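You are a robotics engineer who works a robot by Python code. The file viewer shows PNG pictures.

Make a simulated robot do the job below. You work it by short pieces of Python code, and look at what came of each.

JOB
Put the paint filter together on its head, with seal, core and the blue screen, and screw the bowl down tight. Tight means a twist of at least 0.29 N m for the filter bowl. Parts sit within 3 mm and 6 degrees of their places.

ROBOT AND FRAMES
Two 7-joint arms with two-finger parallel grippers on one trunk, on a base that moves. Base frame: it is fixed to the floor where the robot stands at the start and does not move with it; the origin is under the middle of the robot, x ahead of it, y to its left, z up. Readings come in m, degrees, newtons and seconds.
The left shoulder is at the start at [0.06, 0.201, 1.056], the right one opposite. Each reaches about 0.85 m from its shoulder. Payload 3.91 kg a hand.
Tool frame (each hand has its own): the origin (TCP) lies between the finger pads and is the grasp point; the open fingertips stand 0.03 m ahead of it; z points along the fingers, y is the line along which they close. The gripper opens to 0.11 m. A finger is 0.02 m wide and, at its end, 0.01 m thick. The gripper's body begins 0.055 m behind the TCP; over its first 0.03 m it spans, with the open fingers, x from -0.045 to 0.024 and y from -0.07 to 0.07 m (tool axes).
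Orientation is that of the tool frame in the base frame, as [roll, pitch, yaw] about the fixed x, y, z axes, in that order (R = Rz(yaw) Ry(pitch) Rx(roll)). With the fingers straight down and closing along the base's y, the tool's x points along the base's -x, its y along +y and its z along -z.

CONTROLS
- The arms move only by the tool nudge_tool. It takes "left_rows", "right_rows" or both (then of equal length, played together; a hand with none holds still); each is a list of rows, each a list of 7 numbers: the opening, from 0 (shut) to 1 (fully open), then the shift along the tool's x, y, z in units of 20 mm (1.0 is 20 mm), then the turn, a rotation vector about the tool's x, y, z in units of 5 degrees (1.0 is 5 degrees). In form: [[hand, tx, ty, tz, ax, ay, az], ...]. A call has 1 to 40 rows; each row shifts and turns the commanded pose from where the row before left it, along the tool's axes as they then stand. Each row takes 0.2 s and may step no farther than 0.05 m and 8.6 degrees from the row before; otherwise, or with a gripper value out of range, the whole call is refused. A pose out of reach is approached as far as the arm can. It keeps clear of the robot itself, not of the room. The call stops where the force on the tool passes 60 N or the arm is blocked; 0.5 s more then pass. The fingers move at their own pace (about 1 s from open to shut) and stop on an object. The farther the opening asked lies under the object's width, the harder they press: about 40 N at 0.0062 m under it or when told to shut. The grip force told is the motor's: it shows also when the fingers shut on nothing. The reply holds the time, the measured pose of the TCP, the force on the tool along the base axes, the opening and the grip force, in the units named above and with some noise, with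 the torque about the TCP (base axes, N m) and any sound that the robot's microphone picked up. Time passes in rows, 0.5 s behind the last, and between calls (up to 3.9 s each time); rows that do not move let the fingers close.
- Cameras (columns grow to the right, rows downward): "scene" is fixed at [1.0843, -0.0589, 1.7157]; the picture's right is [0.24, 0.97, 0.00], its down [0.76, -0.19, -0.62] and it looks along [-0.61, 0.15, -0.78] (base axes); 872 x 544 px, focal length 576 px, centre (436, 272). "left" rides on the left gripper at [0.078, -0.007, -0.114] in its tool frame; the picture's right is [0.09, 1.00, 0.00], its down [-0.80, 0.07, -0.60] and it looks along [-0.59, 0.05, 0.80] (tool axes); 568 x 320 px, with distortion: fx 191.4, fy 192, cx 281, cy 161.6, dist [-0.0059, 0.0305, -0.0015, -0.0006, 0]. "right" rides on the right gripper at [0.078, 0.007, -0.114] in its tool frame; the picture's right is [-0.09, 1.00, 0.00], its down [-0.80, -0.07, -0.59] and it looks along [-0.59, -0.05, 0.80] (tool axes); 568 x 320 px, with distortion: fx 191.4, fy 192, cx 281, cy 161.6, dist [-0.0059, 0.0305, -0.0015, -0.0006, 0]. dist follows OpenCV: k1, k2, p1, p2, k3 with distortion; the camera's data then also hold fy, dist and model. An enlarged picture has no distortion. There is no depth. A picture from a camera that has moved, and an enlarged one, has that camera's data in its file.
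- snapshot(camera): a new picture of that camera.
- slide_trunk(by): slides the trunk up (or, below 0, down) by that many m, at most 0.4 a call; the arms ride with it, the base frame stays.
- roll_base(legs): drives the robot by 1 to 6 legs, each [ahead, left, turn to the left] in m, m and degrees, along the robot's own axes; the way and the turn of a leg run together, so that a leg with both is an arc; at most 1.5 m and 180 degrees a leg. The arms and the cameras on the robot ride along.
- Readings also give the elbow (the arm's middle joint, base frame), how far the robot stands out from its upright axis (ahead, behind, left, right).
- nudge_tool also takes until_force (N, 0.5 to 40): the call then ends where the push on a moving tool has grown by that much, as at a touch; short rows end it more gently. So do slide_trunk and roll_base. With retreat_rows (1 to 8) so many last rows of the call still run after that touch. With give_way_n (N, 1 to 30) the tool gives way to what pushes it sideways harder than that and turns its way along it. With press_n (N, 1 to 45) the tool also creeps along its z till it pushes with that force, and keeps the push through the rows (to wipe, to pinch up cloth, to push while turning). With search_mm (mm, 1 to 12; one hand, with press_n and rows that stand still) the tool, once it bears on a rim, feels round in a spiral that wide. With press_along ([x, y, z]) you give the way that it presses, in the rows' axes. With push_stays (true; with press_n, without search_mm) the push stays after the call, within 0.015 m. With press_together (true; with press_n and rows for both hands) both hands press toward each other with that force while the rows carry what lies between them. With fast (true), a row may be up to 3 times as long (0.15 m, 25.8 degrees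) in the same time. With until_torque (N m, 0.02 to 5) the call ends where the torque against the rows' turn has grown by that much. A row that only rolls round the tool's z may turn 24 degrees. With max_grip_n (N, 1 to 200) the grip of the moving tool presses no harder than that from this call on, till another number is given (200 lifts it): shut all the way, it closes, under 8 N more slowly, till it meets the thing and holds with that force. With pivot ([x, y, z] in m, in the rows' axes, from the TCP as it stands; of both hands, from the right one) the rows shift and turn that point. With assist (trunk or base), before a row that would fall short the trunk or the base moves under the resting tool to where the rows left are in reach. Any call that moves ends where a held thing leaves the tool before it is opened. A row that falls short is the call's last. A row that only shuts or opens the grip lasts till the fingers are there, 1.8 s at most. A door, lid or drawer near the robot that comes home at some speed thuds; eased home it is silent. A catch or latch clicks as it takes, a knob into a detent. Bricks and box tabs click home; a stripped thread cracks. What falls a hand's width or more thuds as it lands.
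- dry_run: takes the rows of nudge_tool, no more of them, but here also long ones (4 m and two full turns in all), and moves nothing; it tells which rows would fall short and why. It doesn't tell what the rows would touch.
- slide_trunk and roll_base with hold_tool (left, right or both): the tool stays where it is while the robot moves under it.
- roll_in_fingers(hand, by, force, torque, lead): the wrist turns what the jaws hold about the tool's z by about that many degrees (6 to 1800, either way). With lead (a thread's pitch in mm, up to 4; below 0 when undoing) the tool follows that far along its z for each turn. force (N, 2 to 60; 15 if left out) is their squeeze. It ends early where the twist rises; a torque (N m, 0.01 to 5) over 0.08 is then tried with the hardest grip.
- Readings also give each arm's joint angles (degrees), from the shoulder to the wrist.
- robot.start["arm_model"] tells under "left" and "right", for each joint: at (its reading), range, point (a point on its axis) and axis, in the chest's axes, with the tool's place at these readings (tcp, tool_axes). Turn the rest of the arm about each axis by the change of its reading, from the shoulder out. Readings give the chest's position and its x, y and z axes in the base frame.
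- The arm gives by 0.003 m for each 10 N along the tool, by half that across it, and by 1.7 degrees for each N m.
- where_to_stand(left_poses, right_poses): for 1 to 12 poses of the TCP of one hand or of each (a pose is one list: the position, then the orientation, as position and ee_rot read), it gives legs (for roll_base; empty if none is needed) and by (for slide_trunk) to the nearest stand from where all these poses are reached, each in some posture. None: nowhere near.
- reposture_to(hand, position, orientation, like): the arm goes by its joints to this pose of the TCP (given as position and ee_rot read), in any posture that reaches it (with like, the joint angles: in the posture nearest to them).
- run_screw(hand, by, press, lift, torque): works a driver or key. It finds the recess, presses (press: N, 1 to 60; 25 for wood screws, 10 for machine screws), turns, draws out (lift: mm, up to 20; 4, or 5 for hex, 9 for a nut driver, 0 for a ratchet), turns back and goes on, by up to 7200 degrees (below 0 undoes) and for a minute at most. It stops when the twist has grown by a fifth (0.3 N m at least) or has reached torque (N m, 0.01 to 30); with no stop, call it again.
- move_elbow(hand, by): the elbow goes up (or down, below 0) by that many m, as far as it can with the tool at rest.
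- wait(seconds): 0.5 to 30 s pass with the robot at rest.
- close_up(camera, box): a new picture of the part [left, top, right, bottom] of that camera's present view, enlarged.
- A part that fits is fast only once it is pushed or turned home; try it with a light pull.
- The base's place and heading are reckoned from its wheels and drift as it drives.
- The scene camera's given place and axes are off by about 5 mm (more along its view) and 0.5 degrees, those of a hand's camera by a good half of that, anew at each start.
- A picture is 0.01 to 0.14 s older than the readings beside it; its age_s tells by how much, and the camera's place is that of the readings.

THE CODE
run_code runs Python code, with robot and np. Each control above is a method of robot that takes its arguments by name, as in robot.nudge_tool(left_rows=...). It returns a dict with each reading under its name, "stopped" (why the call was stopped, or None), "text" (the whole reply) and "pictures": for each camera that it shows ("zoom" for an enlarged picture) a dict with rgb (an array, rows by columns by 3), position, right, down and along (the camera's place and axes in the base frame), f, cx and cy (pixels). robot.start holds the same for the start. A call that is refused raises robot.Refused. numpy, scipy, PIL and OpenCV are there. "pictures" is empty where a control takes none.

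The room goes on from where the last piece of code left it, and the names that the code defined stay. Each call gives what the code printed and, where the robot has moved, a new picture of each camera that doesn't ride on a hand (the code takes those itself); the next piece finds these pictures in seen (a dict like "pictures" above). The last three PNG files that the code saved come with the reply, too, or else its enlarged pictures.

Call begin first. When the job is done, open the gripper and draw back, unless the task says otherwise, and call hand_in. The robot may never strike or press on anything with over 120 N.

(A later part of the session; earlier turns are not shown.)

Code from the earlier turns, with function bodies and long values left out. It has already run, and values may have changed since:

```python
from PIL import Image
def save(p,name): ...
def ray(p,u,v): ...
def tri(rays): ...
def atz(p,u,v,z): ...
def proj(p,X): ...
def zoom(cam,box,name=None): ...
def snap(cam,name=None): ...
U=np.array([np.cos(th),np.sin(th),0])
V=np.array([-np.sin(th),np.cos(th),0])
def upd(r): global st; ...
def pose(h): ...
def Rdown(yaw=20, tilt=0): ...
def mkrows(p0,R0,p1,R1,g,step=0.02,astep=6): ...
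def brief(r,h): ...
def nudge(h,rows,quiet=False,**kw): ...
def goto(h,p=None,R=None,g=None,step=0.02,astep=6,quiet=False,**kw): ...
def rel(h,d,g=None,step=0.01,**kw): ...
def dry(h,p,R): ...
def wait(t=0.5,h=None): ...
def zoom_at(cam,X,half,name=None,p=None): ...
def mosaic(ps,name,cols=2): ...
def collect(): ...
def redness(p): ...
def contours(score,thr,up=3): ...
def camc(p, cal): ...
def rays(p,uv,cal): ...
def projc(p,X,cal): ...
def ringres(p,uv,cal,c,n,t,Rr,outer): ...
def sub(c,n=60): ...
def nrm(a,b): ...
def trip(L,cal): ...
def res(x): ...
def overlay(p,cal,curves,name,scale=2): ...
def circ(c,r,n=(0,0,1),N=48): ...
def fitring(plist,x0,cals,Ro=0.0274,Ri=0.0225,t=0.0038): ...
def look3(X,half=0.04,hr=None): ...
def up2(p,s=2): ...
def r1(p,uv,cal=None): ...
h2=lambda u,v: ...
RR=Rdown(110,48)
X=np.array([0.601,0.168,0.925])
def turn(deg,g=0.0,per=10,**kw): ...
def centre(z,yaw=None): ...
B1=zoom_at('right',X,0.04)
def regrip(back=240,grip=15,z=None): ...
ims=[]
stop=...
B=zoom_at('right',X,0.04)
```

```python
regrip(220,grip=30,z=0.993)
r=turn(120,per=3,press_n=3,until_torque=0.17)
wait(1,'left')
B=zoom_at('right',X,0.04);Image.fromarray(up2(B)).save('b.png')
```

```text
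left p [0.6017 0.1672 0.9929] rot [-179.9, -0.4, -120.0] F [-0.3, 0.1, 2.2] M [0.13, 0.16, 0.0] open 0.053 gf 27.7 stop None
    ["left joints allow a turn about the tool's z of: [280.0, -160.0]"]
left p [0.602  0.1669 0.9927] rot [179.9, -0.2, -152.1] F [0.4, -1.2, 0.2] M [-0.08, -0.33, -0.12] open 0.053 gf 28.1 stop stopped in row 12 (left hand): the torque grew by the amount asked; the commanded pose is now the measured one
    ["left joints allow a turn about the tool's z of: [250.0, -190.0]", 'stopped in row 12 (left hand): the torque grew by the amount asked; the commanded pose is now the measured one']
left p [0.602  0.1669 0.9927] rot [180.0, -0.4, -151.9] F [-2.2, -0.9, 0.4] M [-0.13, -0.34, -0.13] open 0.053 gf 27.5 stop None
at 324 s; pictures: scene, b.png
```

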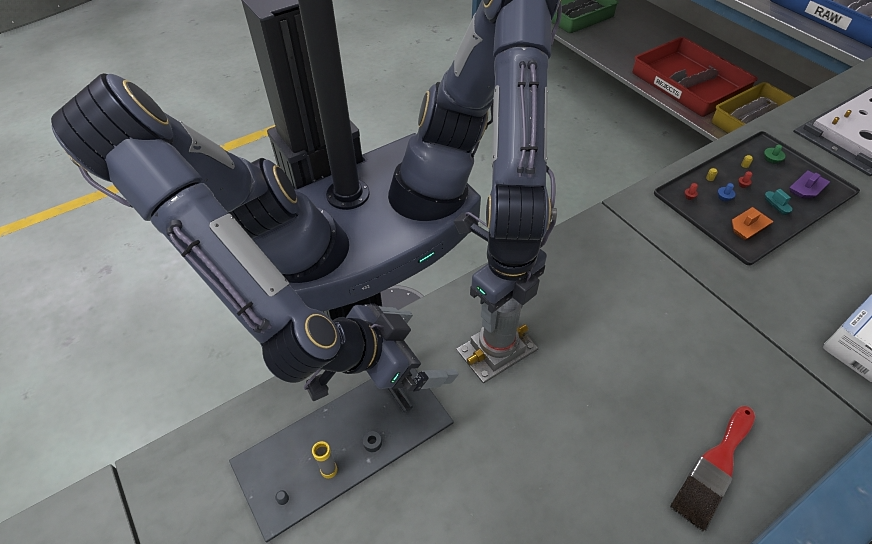

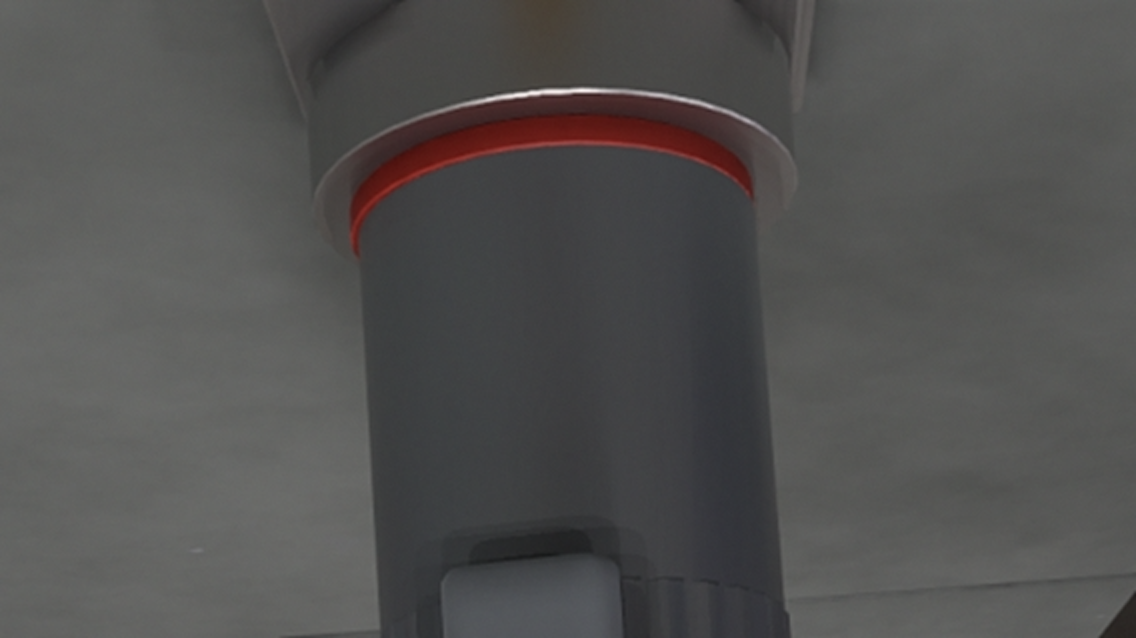

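```python
nudge('left',[[0.62,0,0,0,0,0,0]]*4,quiet=True)
centre(0.993);wait(0.5);centre(0.993);wait(0.5,'left')
nudge('left',[[0.0,0,0,0,0,0,0]]*5,max_grip_n=35)
def step(deg):
    r=upd(robot.nudge_tool(left_rows=[[0,0,0,0,0,0,deg/10]]*2+[[0,0,0,0,0,0,0]]*3))
    ex=[l for l in r['text'].split('\n') if 'sound' in l.lower() or 'crack' in l.lower() or 'click' in l.lower()]
    print(r['left_ee_rot'],r['left_moment'],r['left_wrist_force'],r['left_opening'],r['stopped'],ex);return r
for i in range(15):
    r=step(2)
    if r['left_moment'][2]>0.33 or r['stopped']: break
```

```text
left p [0.5988 0.1683 0.9945] rot [179.9, 0.3, -151.5] F [0.7, 0.3, 1.0] M [0.0, -0.03, -0.02] open 0.0683 gf 0.1 stop None
left p [0.5986 0.1681 0.9942] rot [179.9, 0.2, -151.5] F [-0.7, -0.7, 0.0] M [0.03, 0.14, -0.03] open 0.0533 gf 31.5 stop None
    ["left joints allow a turn about the tool's z of: [250.0, -190.0]"]
[179.9, 0.3, -153.1] [-0.07, -0.15, 0.14] [-1.5, 0.0, 0.0] 0.0533 None []
[179.9, 0.2, -155.4] [0.03, -0.04, 0.2] [-1.0, -1.1, 0.8] 0.0533 None []
[179.9, 0.2, -157.0] [0.0, -0.01, 0.15] [-1.9, -1.1, 0.2] 0.0533 None []
[179.9, -0.1, -159.3] [-0.04, -0.04, 0.14] [-2.4, -2.3, -0.8] 0.0533 None []
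[179.8, 0.1, -161.1] [-0.02, -0.08, 0.12] [-0.7, -1.5, 0.5] 0.0533 None []
[-180.0, 0.1, -163.0] [-0.02, -0.06, 0.19] [-1.2, -2.1, 0.0] 0.0531 None []
[179.9, 0.3, -165.1] [-0.01, -0.04, 0.17] [-0.8, 0.1, 0.8] 0.0531 None []
[-180.0, 0.3, -167.1] [0.01, -0.08, 0.19] [1.7, -1.3, 0.4] 0.053 None []
[179.9, 0.4, -168.9] [-0.2, 0.01, 0.26] [3.1, -0.2, 0.0] 0.0528 None []
[179.9, 0.3, -171.2] [-0.01, 0.06, 0.26] [2.9, -1.6, -0.8] 0.0528 None []
[179.9, 0.4, -172.8] [-0.07, -0.04, 0.25] [-0.9, -0.2, 0.5] 0.0528 None []
[179.9, 0.3, -175.2] [-0.09, -0.09, 0.26] [-1.4, -1.2, 0.2] 0.0528 None []
[179.9, 0.4, -176.9] [-0.02, -0.03, 0.32] [-1.6, -0.5, 0.9] 0.0528 None []
[-180.0, 0.3, -178.9] [-0.06, -0.04, 0.33] [2.4, -0.8, 0.2] 0.0528 None []
[-180.0, 0.5, 179.1] [0.0, 0.03, 0.37] [3.1, -0.4, -0.5] 0.0528 None []
at 346 s; pictures: scene
```

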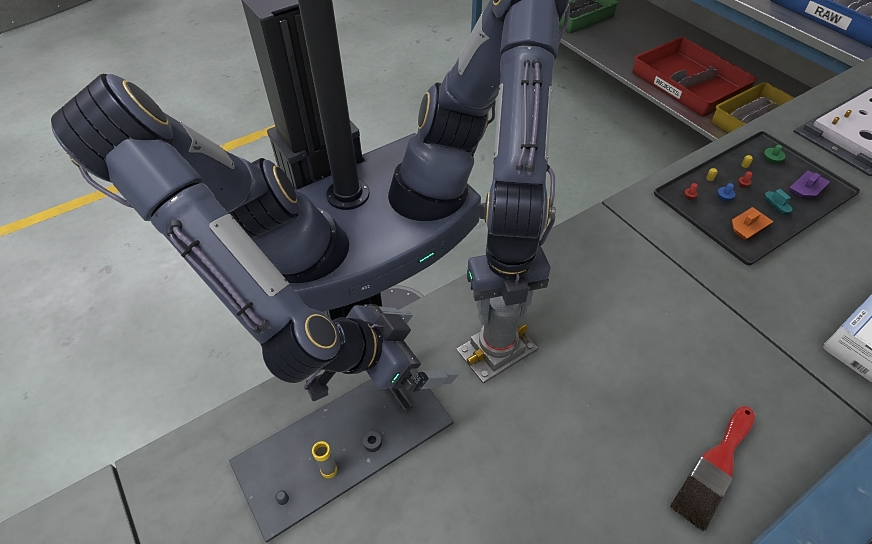

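```python
hist=[]
for i in range(8):
    r=step(2);hist.append(r['left_moment'][2])
    if (len(hist)>1 and np.mean(hist[-2:])>0.45) or r['stopped']: break
ms=[wait(0.5)['left_moment'][2] for _ in range(5)];print(ms,np.mean(ms))
print(r['text'])
```

```text
[179.9, 0.4, 177.3] [-0.13, -0.24, 0.41] [2.2, -1.2, 0.3] 0.0528 None []
[179.9, 0.5, 175.5] [-0.21, 0.07, 0.48] [1.0, -0.3, -1.3] 0.0528 None []
[-180.0, 0.6, 173.3] [-0.32, 0.06, 0.44] [0.1, -0.3, -0.7] 0.0528 None []
[0.33, 0.2, 0.2, 0.12, 0.11] 0.192
time_s: 349.5
left_position: [0.5988, 0.1686, 0.9941]
left_ee_rot: [-180.0, 0.6, 173.3]
left_wrist_force: [0.1, -0.3, -0.7]
left_mean force: [0.46, 0.3, 0.02]
left_moment: [-0.32, 0.06, 0.44]
left_opening: 0.0528
left_grasp_force: 30.0
left_joint angles: [-27.9, 32.8, 0.7, 98.1, -20.9, 60.1, 13.9]
left_elbow: [0.3403, 0.2629, 1.3543]
right_position: [0.6559, 0.0167, 1.0193]
right_ee_rot: [-179.9, 47.9, -69.8]
right_wrist_force: [0.6, -0.6, -0.1]
right_mean force: [0.33, 0.16, 0.06]
right_moment: [-0.01, 0.0, 0.01]
right_opening: 0.1101
right_grasp_force: 0.2
right_joint angles: [15.6, 22.7, 13.6, 106.1, 27.4, 56.4, -109.4]
right_elbow: [0.4983, -0.2741, 1.3358]
left joints allow a turn about the tool's z of: [210.0, -230.0]
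trunk travel left (down, up): [-0.5, 0.09]
robot x, y, heading: [0.2077, -0.0182, 20.0]
stands out: [0.504, 0.287, 0.295, 0.411]
chest position: [0.2101, -0.0188, 1.0557]
chest axes: [[0.9391, 0.3435, -0.0019], [-0.3435, 0.9391, 0.0005], [0.0019, 0.0002, 1.0]]
at 352 s; pictures: scene
```

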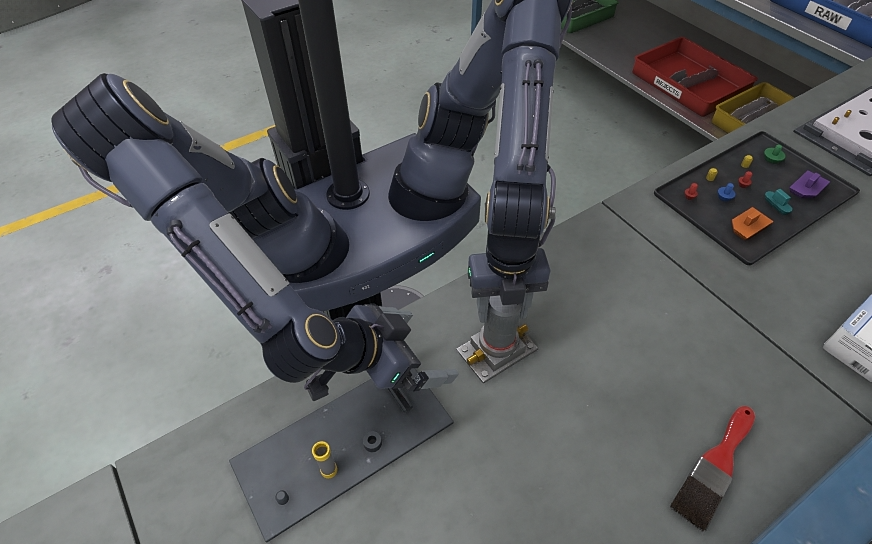

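```python
nudge('left',[[0.62,0,0,0,0,0,0]]*4,quiet=True)
centre(0.994,yaw=10);wait(0.5);centre(0.994,yaw=10);wait(0.5,'left')
XK=np.array([0.601,0.168,0.975])
K0=zoom_at('scene',XK,0.04)
nudge('left',[[0.0,0,0,0,0,0,0]]*5,max_grip_n=35)
p_before=pose('left')
for i in range(6):
    r=step(1)
    if r['left_moment'][2]>0.42 or r['stopped']: break
nudge('left',[[0.62,0,0,0,0,0,0]]*4)
K1=zoom_at('scene',XK,0.04)
mosaic([K0,K1],'a.png',cols=1)
```

```text
left p [0.603  0.1677 0.9937] rot [179.8, -0.2, -169.9] F [0.1, -0.1, 0.1] M [-0.02, -0.02, 0.0] open 0.0675 gf 0.0 stop None
left p [0.6034 0.1678 0.9937] rot [179.9, -0.3, -169.9] F [2.8, -1.6, 1.1] M [-0.11, 0.01, -0.02] open 0.0536 gf 31.6 stop None
    ["left joints allow a turn about the tool's z of: [230.0, -210.0]"]
[180.0, -0.3, -170.0] [0.03, 0.0, 0.4] [2.8, -1.6, 1.4] 0.0536 None []
[179.8, -0.3, -170.6] [0.03, -0.03, 0.47] [3.5, -1.9, 1.1] 0.0536 None []
left p [0.6025 0.1682 0.9931] rot [179.8, -0.2, -171.7] F [0.9, -0.7, -0.1] M [-0.01, 0.01, 0.01] open 0.0681 gf 0.0 stop None
    ["left joints allow a turn about the tool's z of: [230.0, -210.0]"]
at 362 s; pictures: scene, a.png
```

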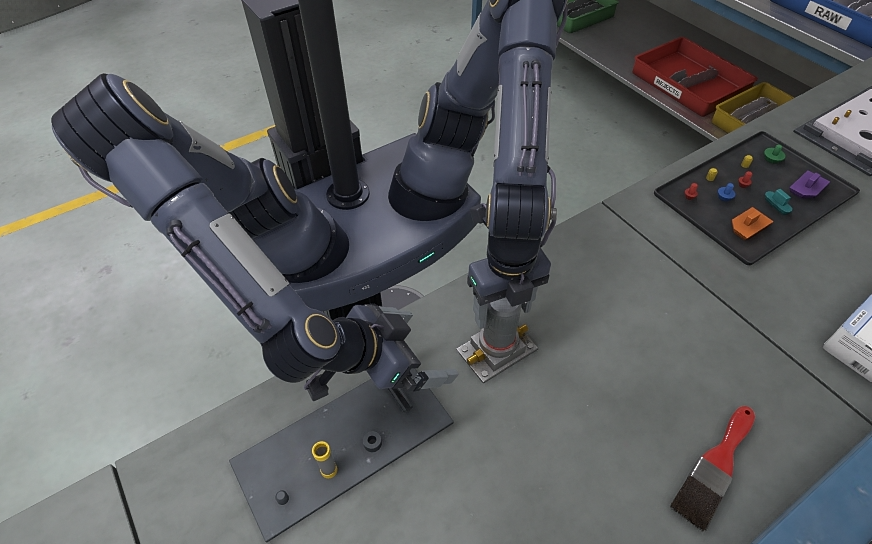

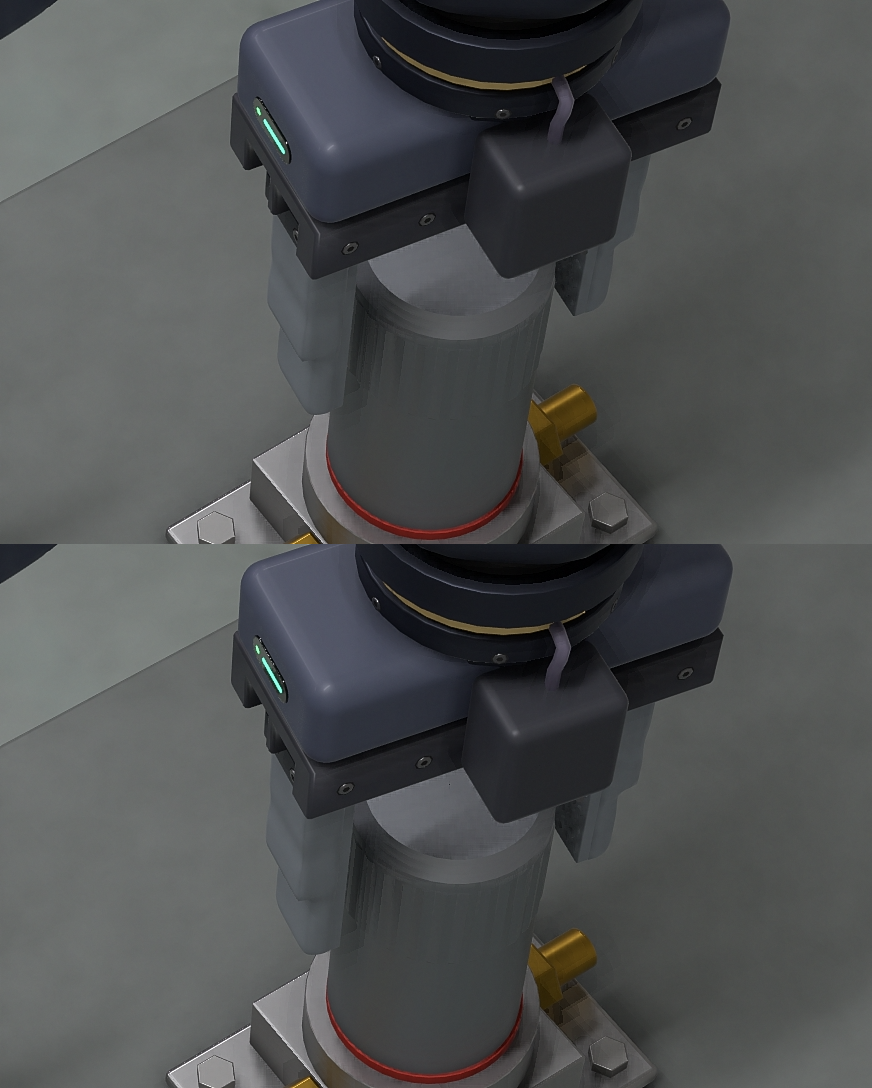

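```python
nudge('left',[[1.0,0,0,0,0,0,0]]*3,quiet=True)
rel('left',[0,0,0.11],step=0.015,quiet=True)
wait(0.5)
B=zoom_at('right',np.array([0.601,0.168,0.95]),0.065)
goto('left',pose('left')[0]+0.2*V-0.05*U+[0,0,0.03],Rdown(20))
goto('right',pose('right')[0]-0.08*V-0.03*U+[0,0,0.11],RR)
wait(1)
C=zoom_at('scene',np.array([0.601,0.168,0.935]),0.065,'c.png')
Image.fromarray(up2(B)).save('b.png')
```

```text
left p [0.4871 0.3383 1.1345] rot [179.9, -0.1, -160.0] F [0.2, 0.6, -0.2] M [-0.01, 0.04, -0.01] open 0.1103 gf 0.0 stop None
    ["left joints allow a turn about the tool's z of: [180.0, -160.0]"]
right p [ 0.6554 -0.0682  1.1289] rot [-179.7, 47.8, -69.8] F [-1.0, 1.2, -0.4] M [0.03, -0.01, -0.04] open 0.1101 gf 0.1 stop None
    ["right joints allow a turn about the tool's z of: [280.0, -70.0]"]
at 372 s; pictures: scene, c.png, b.png
```

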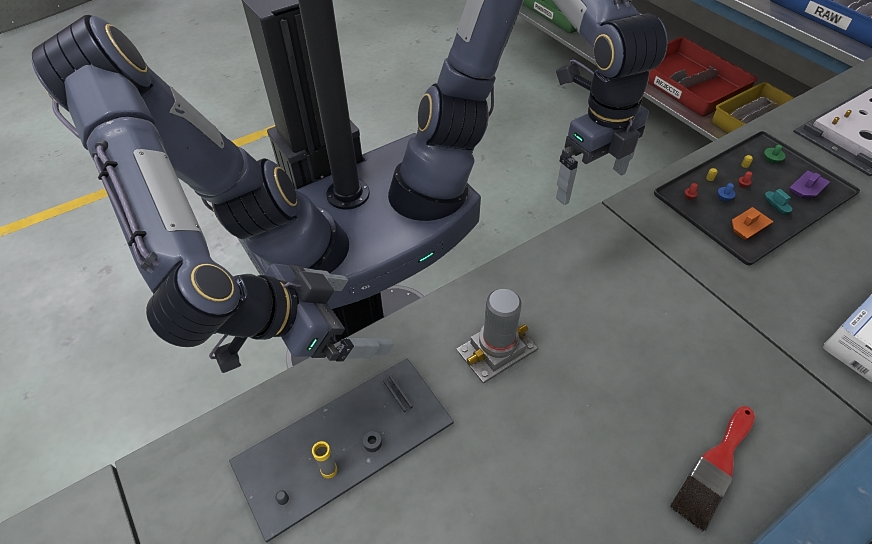

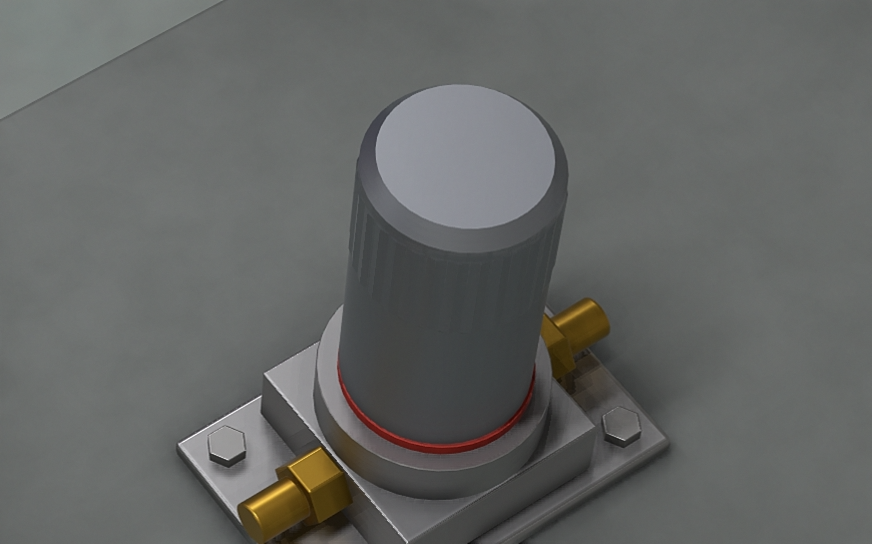

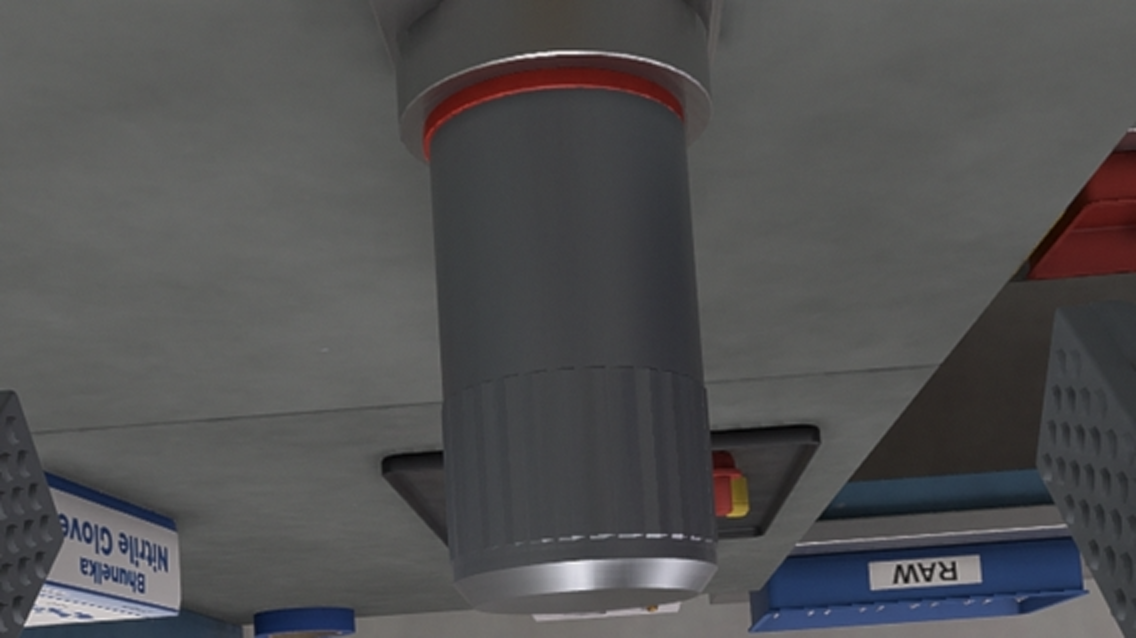

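Request:
hand_in()

```text
Handed in.
```

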